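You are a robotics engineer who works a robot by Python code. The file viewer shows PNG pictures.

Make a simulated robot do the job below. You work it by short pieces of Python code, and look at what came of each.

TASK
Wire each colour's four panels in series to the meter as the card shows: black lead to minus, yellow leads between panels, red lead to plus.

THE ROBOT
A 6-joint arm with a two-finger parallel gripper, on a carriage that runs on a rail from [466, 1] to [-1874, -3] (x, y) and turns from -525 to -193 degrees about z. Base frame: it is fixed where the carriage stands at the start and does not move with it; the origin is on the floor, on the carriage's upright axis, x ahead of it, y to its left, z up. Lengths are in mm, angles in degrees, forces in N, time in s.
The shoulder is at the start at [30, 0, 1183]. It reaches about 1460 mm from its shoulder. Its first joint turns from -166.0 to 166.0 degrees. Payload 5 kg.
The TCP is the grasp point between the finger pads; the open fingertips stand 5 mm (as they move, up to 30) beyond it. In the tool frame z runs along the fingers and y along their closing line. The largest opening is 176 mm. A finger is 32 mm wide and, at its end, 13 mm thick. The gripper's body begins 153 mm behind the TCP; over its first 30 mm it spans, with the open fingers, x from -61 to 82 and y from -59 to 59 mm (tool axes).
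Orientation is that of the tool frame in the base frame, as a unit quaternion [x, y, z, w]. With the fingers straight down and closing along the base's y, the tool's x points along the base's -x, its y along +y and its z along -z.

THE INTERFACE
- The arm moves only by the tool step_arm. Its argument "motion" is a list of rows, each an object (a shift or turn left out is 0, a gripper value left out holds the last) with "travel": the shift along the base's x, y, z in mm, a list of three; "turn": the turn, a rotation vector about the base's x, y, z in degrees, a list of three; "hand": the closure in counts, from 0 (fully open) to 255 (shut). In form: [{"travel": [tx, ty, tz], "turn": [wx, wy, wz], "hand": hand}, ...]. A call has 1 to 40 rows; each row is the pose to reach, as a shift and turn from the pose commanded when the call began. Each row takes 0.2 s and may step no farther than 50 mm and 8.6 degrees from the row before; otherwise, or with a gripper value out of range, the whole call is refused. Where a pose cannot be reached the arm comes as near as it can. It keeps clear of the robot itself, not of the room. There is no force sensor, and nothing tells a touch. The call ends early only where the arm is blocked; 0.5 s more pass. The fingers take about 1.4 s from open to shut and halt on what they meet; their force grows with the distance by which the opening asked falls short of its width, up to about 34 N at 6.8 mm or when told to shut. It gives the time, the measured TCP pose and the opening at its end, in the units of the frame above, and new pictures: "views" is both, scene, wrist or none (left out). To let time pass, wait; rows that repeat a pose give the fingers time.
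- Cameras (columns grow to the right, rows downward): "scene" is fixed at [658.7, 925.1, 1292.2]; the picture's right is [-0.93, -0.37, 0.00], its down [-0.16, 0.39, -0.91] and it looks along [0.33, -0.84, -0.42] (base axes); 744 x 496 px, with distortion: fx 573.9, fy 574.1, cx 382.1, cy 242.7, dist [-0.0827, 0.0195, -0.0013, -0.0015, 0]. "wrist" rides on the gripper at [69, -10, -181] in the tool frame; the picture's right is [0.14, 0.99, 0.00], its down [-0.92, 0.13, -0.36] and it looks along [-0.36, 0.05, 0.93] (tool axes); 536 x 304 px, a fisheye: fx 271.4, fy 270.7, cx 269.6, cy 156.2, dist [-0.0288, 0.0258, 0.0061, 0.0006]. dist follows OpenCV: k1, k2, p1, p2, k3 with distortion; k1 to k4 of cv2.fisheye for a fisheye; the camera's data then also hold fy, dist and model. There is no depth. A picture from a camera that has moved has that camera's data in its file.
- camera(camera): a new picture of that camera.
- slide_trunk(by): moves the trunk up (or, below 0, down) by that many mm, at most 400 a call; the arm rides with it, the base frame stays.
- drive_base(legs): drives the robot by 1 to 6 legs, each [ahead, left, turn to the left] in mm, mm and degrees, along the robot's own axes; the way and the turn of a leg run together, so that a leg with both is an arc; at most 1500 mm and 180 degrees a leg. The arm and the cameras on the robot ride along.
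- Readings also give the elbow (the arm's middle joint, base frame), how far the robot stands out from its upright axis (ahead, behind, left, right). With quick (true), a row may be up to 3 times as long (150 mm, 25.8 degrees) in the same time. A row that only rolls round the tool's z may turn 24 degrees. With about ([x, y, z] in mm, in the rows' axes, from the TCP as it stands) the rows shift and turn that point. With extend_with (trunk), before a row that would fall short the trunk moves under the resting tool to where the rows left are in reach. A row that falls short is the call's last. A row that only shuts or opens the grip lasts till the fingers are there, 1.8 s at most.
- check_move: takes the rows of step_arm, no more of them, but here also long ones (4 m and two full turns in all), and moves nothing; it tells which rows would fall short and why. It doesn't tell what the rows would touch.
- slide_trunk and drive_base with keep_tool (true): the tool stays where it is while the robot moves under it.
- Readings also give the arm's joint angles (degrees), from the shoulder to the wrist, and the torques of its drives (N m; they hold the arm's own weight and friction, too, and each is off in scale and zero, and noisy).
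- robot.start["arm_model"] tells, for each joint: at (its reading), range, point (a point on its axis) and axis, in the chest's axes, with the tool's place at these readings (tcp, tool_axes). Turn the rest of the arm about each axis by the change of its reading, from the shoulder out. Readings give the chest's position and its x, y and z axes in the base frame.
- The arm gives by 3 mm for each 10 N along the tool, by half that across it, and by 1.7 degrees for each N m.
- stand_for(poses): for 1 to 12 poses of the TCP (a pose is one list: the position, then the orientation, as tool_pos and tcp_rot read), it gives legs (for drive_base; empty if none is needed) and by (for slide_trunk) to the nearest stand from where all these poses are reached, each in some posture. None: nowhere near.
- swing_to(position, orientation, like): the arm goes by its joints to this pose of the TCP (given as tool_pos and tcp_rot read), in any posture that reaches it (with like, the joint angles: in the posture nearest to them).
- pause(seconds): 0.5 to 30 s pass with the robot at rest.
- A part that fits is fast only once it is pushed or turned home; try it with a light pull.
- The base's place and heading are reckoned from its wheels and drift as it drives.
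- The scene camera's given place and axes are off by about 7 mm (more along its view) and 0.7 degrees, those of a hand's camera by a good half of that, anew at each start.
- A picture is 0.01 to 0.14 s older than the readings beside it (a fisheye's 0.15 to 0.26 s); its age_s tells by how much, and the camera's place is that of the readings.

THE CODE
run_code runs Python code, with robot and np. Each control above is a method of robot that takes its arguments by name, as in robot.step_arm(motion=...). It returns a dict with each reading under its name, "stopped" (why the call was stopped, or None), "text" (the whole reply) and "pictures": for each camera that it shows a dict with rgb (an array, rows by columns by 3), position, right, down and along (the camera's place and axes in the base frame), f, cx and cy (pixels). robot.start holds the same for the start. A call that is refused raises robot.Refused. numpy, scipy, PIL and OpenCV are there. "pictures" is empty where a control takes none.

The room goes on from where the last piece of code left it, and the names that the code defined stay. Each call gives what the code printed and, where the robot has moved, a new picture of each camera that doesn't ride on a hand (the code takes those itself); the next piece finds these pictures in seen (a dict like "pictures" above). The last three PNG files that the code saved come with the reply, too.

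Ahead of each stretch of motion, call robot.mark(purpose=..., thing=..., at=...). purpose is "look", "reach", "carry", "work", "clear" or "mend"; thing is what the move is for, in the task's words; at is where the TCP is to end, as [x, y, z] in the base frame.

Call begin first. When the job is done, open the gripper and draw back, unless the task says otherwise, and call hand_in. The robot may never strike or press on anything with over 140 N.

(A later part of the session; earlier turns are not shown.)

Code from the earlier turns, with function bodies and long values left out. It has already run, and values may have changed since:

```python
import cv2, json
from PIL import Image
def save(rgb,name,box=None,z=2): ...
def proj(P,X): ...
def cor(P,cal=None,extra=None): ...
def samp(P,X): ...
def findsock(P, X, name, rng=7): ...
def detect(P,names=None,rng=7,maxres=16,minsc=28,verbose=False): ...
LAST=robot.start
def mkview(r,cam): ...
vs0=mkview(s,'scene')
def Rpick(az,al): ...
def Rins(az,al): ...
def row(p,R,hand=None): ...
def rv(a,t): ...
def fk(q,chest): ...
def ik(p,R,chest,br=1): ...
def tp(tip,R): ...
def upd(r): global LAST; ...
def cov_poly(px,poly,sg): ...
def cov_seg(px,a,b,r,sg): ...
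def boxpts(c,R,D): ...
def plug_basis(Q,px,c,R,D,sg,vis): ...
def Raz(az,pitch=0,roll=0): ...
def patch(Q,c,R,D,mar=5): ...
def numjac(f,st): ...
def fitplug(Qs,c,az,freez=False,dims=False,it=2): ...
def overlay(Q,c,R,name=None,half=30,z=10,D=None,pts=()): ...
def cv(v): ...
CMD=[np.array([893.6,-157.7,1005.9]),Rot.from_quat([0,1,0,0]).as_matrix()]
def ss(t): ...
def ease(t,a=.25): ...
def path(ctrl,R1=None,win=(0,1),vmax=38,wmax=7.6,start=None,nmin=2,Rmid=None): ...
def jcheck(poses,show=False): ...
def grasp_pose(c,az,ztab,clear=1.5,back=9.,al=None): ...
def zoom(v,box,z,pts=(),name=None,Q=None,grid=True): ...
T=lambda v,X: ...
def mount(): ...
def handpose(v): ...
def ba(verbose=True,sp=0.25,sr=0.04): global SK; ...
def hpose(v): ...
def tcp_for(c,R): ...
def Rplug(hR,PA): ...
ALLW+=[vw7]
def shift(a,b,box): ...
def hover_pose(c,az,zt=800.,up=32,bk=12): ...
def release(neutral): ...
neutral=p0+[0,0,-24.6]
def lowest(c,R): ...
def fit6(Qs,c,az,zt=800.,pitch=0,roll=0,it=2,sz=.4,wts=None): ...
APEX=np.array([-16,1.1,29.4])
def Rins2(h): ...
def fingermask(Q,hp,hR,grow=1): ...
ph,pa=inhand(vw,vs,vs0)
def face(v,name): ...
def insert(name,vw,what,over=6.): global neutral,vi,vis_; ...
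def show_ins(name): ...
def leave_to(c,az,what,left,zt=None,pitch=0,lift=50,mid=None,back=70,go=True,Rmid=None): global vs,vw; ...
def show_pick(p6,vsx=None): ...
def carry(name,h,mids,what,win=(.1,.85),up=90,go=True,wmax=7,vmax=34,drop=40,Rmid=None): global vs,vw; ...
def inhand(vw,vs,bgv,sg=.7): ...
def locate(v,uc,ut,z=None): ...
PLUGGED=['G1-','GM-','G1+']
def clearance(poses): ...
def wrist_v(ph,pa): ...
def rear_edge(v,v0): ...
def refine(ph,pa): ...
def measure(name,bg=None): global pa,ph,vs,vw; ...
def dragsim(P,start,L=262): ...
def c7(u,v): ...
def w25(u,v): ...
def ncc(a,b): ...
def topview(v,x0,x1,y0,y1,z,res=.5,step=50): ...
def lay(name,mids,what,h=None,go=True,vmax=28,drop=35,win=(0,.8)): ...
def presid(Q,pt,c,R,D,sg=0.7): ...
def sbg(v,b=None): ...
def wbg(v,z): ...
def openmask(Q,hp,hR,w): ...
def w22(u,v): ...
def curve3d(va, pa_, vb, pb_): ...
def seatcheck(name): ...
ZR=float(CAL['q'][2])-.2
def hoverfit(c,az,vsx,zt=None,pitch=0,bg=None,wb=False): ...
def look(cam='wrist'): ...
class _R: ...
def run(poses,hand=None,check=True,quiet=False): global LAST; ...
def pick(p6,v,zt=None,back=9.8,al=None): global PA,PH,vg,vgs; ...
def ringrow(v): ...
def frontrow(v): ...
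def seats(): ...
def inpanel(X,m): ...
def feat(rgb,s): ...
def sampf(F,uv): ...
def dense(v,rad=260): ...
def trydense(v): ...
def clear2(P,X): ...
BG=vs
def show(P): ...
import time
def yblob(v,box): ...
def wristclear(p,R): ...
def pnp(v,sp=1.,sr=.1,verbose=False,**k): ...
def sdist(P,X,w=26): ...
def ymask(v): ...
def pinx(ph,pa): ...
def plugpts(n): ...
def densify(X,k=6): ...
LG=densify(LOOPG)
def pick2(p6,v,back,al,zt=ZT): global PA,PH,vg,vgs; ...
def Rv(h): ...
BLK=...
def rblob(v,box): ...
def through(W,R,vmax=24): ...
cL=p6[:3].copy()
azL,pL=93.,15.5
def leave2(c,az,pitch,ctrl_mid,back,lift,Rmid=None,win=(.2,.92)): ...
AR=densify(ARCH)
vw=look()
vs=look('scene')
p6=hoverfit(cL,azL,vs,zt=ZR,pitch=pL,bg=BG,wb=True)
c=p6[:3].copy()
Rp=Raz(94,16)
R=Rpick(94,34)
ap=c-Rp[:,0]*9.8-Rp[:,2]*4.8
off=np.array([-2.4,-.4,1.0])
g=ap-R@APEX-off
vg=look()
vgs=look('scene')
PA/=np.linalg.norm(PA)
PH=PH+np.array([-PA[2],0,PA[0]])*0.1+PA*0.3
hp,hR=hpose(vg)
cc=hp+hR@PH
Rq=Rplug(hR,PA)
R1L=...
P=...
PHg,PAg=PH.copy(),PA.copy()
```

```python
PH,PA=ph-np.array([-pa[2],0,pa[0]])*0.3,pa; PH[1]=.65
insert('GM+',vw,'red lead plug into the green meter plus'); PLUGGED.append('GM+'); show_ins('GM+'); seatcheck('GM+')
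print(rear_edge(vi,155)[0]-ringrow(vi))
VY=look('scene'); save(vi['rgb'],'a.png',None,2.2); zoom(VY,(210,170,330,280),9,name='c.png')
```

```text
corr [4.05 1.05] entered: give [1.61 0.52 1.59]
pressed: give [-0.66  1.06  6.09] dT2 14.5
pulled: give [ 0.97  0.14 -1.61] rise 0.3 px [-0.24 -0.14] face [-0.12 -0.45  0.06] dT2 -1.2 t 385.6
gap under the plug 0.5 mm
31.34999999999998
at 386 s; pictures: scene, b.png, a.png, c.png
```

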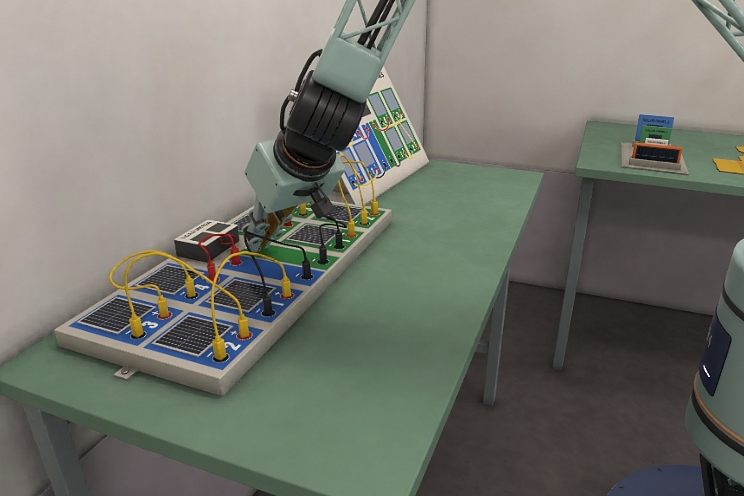

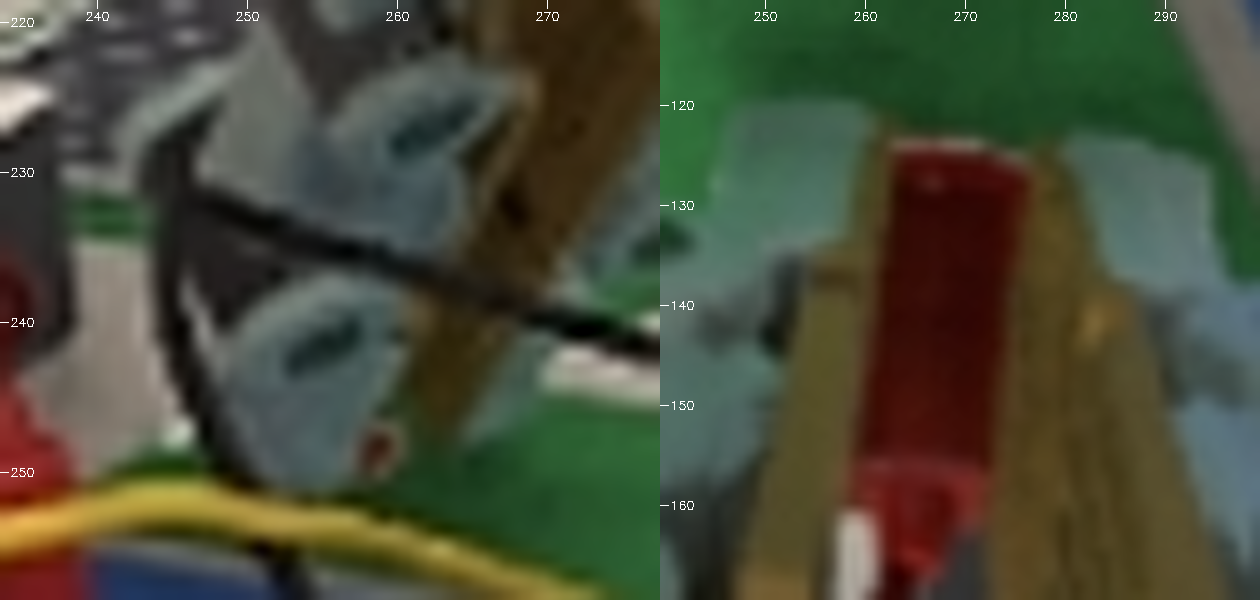

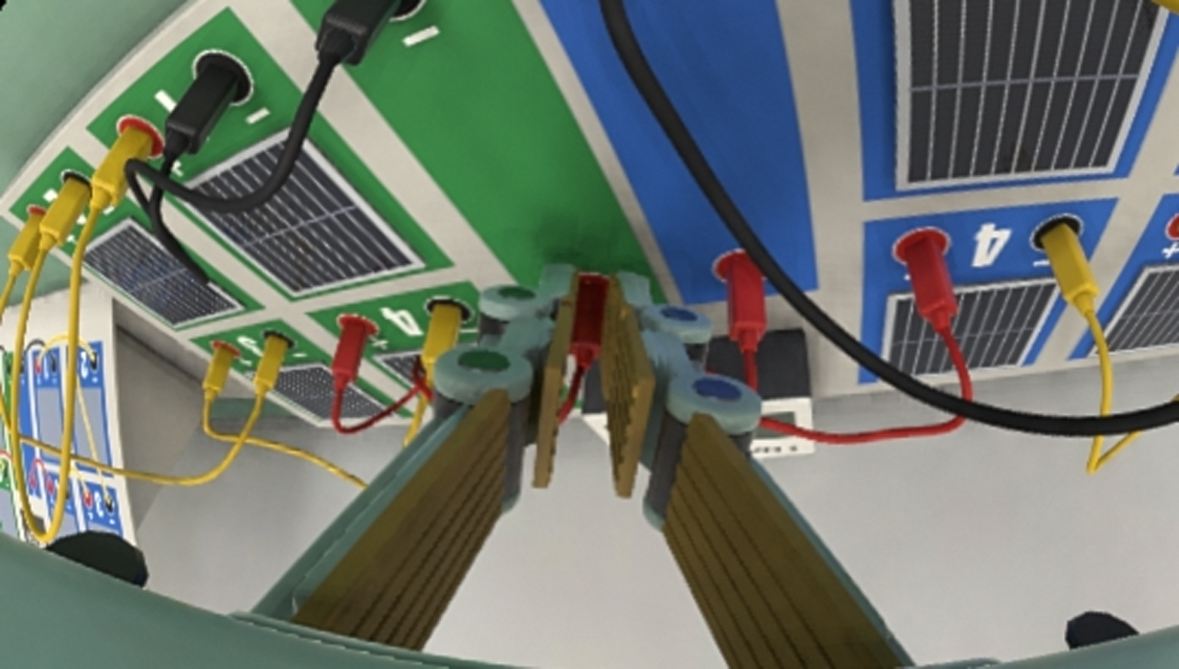

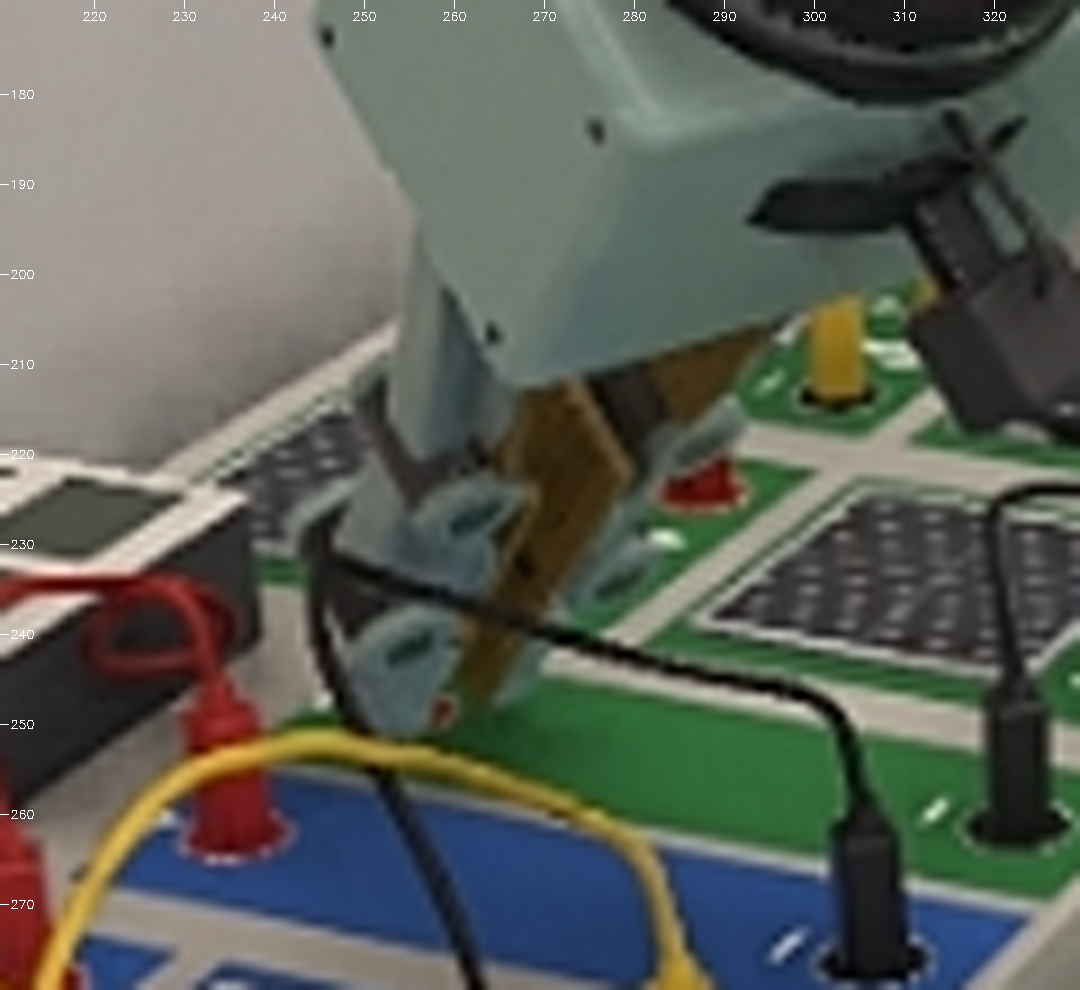

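```python
OPEN=218; Ri=CMD[1].copy(); z=Ri[:,2]; Rf=Rins(-20,66); end=np.array([1010,170,1120.])
P=path([neutral-z*70+[0,0,8],neutral-z*110+[0,0,60],end+[25,0,-25],end],Rf,win=(.35,1),start=(neutral,Ri),wmax=5,vmax=34); print(jcheck(P,True))
A=[q+Rq@APEX for q,Rq in P]; print([a.round().astype(int).tolist() for a in A])
for n,X in (('loop',LG),('blk',BLK),('BM+',plugpts('BM+')),('R1',R1L)): print(n,sdist(P,X,26))
txt=robot.check_move(motion=[row(q,Rq) for q,Rq in P])['text']; print(txt)
assert 'every row' in txt and min(sdist(P,BLK,26))>10
k0=next(i for i,a in enumerate(A) if a[2]>1000); hands=[218]*k0+[0]*(len(P)-k0); print(k0,len(P))
robot.mark(purpose='clear',thing='red lead plug in the green meter plus',at=end.tolist()); release(neutral)
run(P,hands); look(); vw=look(); vs=look('scene'); print(LAST['grip_width'])
save(vw['rgb'],'a.png',None,2.4); zoom(vs,(50,130,410,400),3.6,name='b.png')
```

```text
rows 12 min [-22.11  16.06 109.4  -96.3   27.52  61.78] max [-18.5   43.7  114.81 -27.93  34.49 135.2 ] step [ 0.9   3.05  1.22 10.31  2.23 11.48]
True
[[1223, 123, 859], [1211, 129, 879], [1196, 136, 907], [1180, 141, 935], [1164, 145, 962], [1146, 149, 987], [1126, 153, 1012], [1105, 156, 1035], [1083, 158, 1057], [1059, 161, 1079], [1041, 162, 1094], [1035, 162, 1100]]
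loop [111, 115, 118, 116, 120, 129, 138, 152, 169, 190, 206, 212]
blk [20, 21, 27, 34, 49, 70, 96, 124, 155, 186, 208, 216]
BM+ [11, 17, 29, 53, 83, 115, 147, 179, 210, 242, 266, 274]
R1 [12, 19, 41, 68, 98, 130, 162, 193, 224, 255, 278, 286]
every row is in reach
6 12
t 389.3 pos [1007.5, 169.3, 1122.1] err [-2.5 -0.7  2.1] [-0.24  0.01  0.05] w 175.8 stop None
175.8
at 389 s; pictures: scene, a.png, b.png
```

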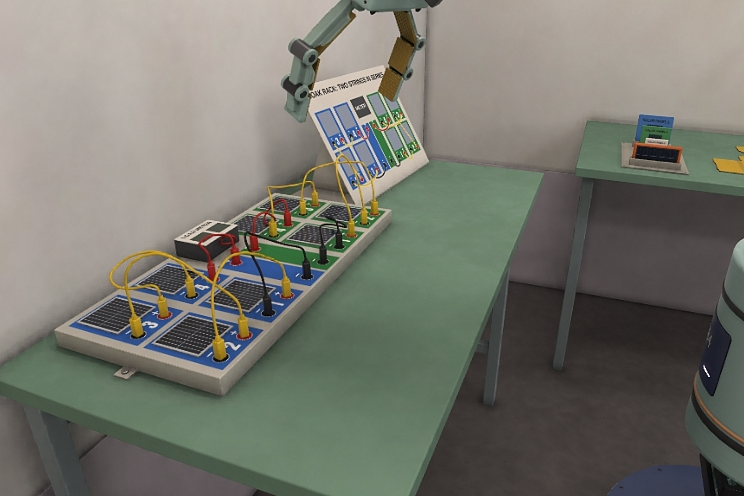

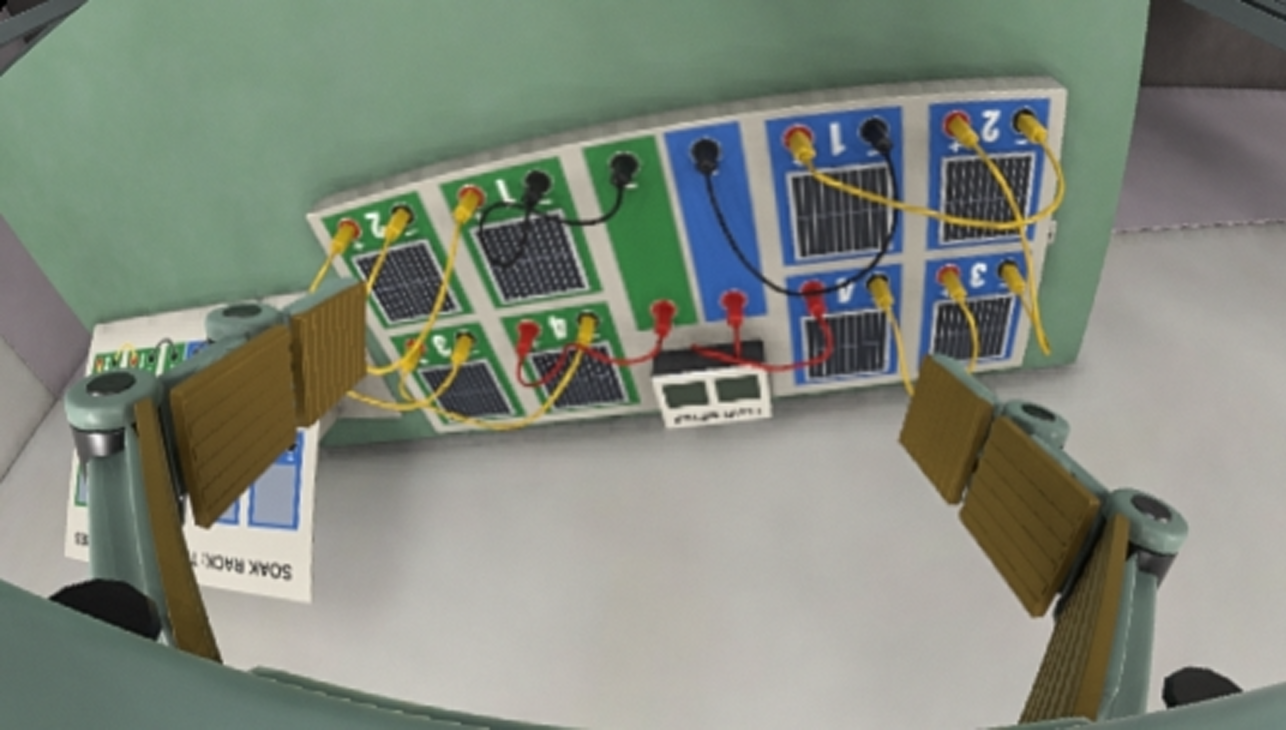

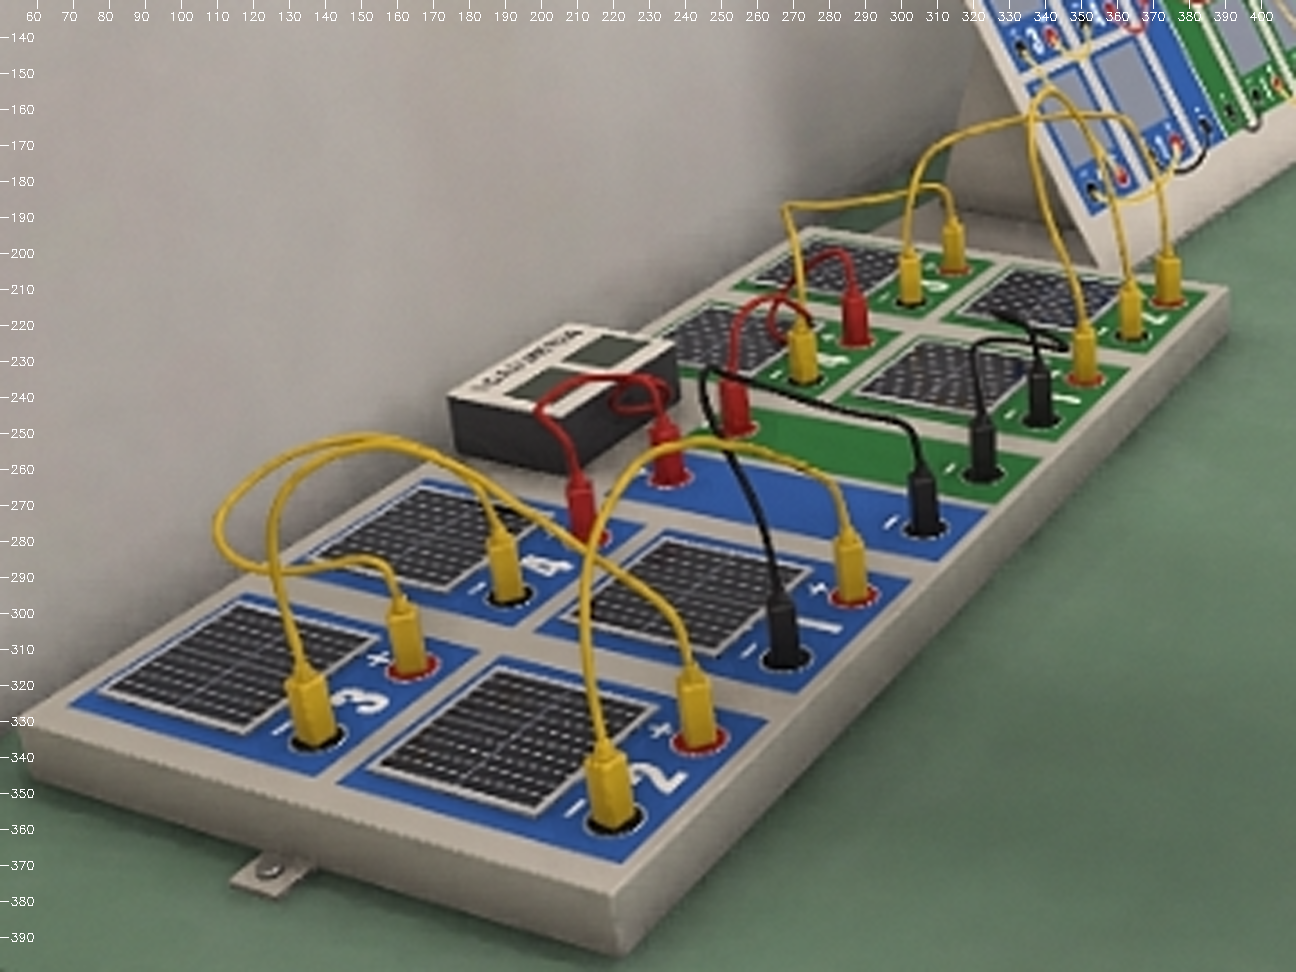

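```python
time.sleep(2)
VS2=[look('scene') for _ in range(8)]; vf=dict(VS2[0]); vf['rgb']=np.mean([v['rgb'].astype(float) for v in VS2],0).astype(np.uint8); Q=cv(vf)
tiles=[]
for n in SK:
    c=SK[n]+[0,0,15]; u=proj(Q,c)[0]; k=np.linalg.norm(proj(Q,c+[0,0,1])[0]-u); half=k*30; z=120/half
    M=np.array([[z,0,120-u[0]*z],[0,z,120-u[1]*z]]); im=cv2.warpAffine(vf['rgb'],M,(240,240),flags=cv2.INTER_CUBIC)
    for hgt in (0,27):
        t=np.linspace(0,2*np.pi,24); X=SK[n]+np.c_[7*np.cos(t),7*np.sin(t),np.full(24,hgt)]; pts=(proj(Q,X)-u)*z+120
        cv2.polylines(im,[np.round(pts).astype(np.int32)],True,(0,255,255),1)
    cv2.putText(im,n,(4,16),0,.55,(255,255,255),2); tiles.append(im)
Image.fromarray(np.vstack([np.hstack(tiles[i:i+5]) for i in range(0,20,5)])).save('a.png')
s0=robot.start['pictures']['scene']['rgb']; Image.fromarray(np.hstack([s0,vf['rgb']])).save('b.png')
print('card',shift(dict(rgb=vs0['rgb']),vf,(405,120,430,165)),'meter',shift(dict(rgb=vs0['rgb']),vf,(172,218,200,258)))
```

```text
card [-0.01 -0.01] meter [-0.04 -0.01]
at 389 s; pictures: a.png, b.png
```

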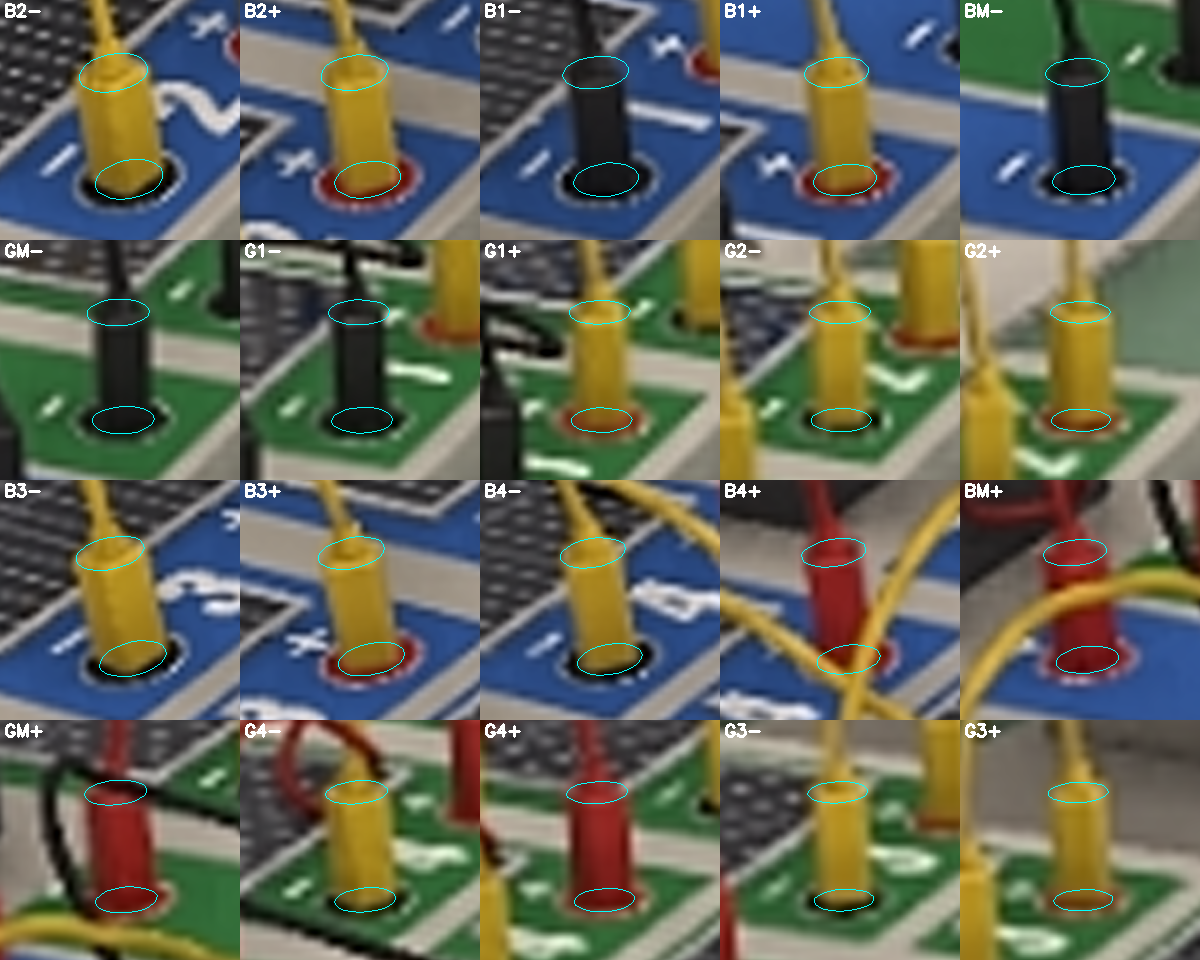

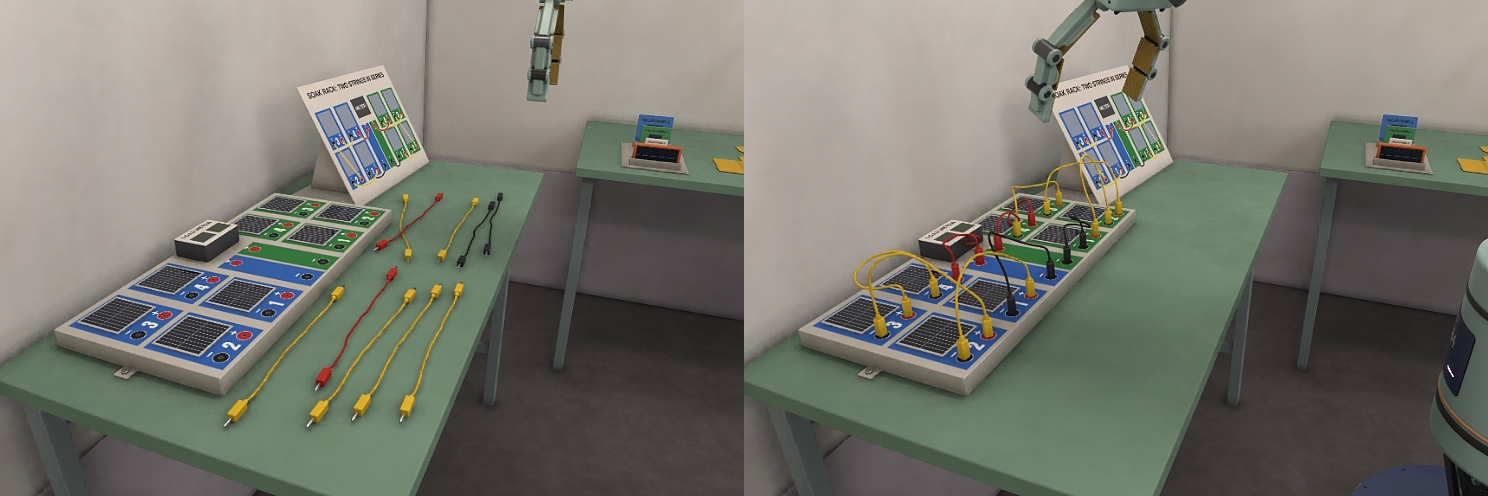

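Request:
hand_in()

```text
Handed in.
```

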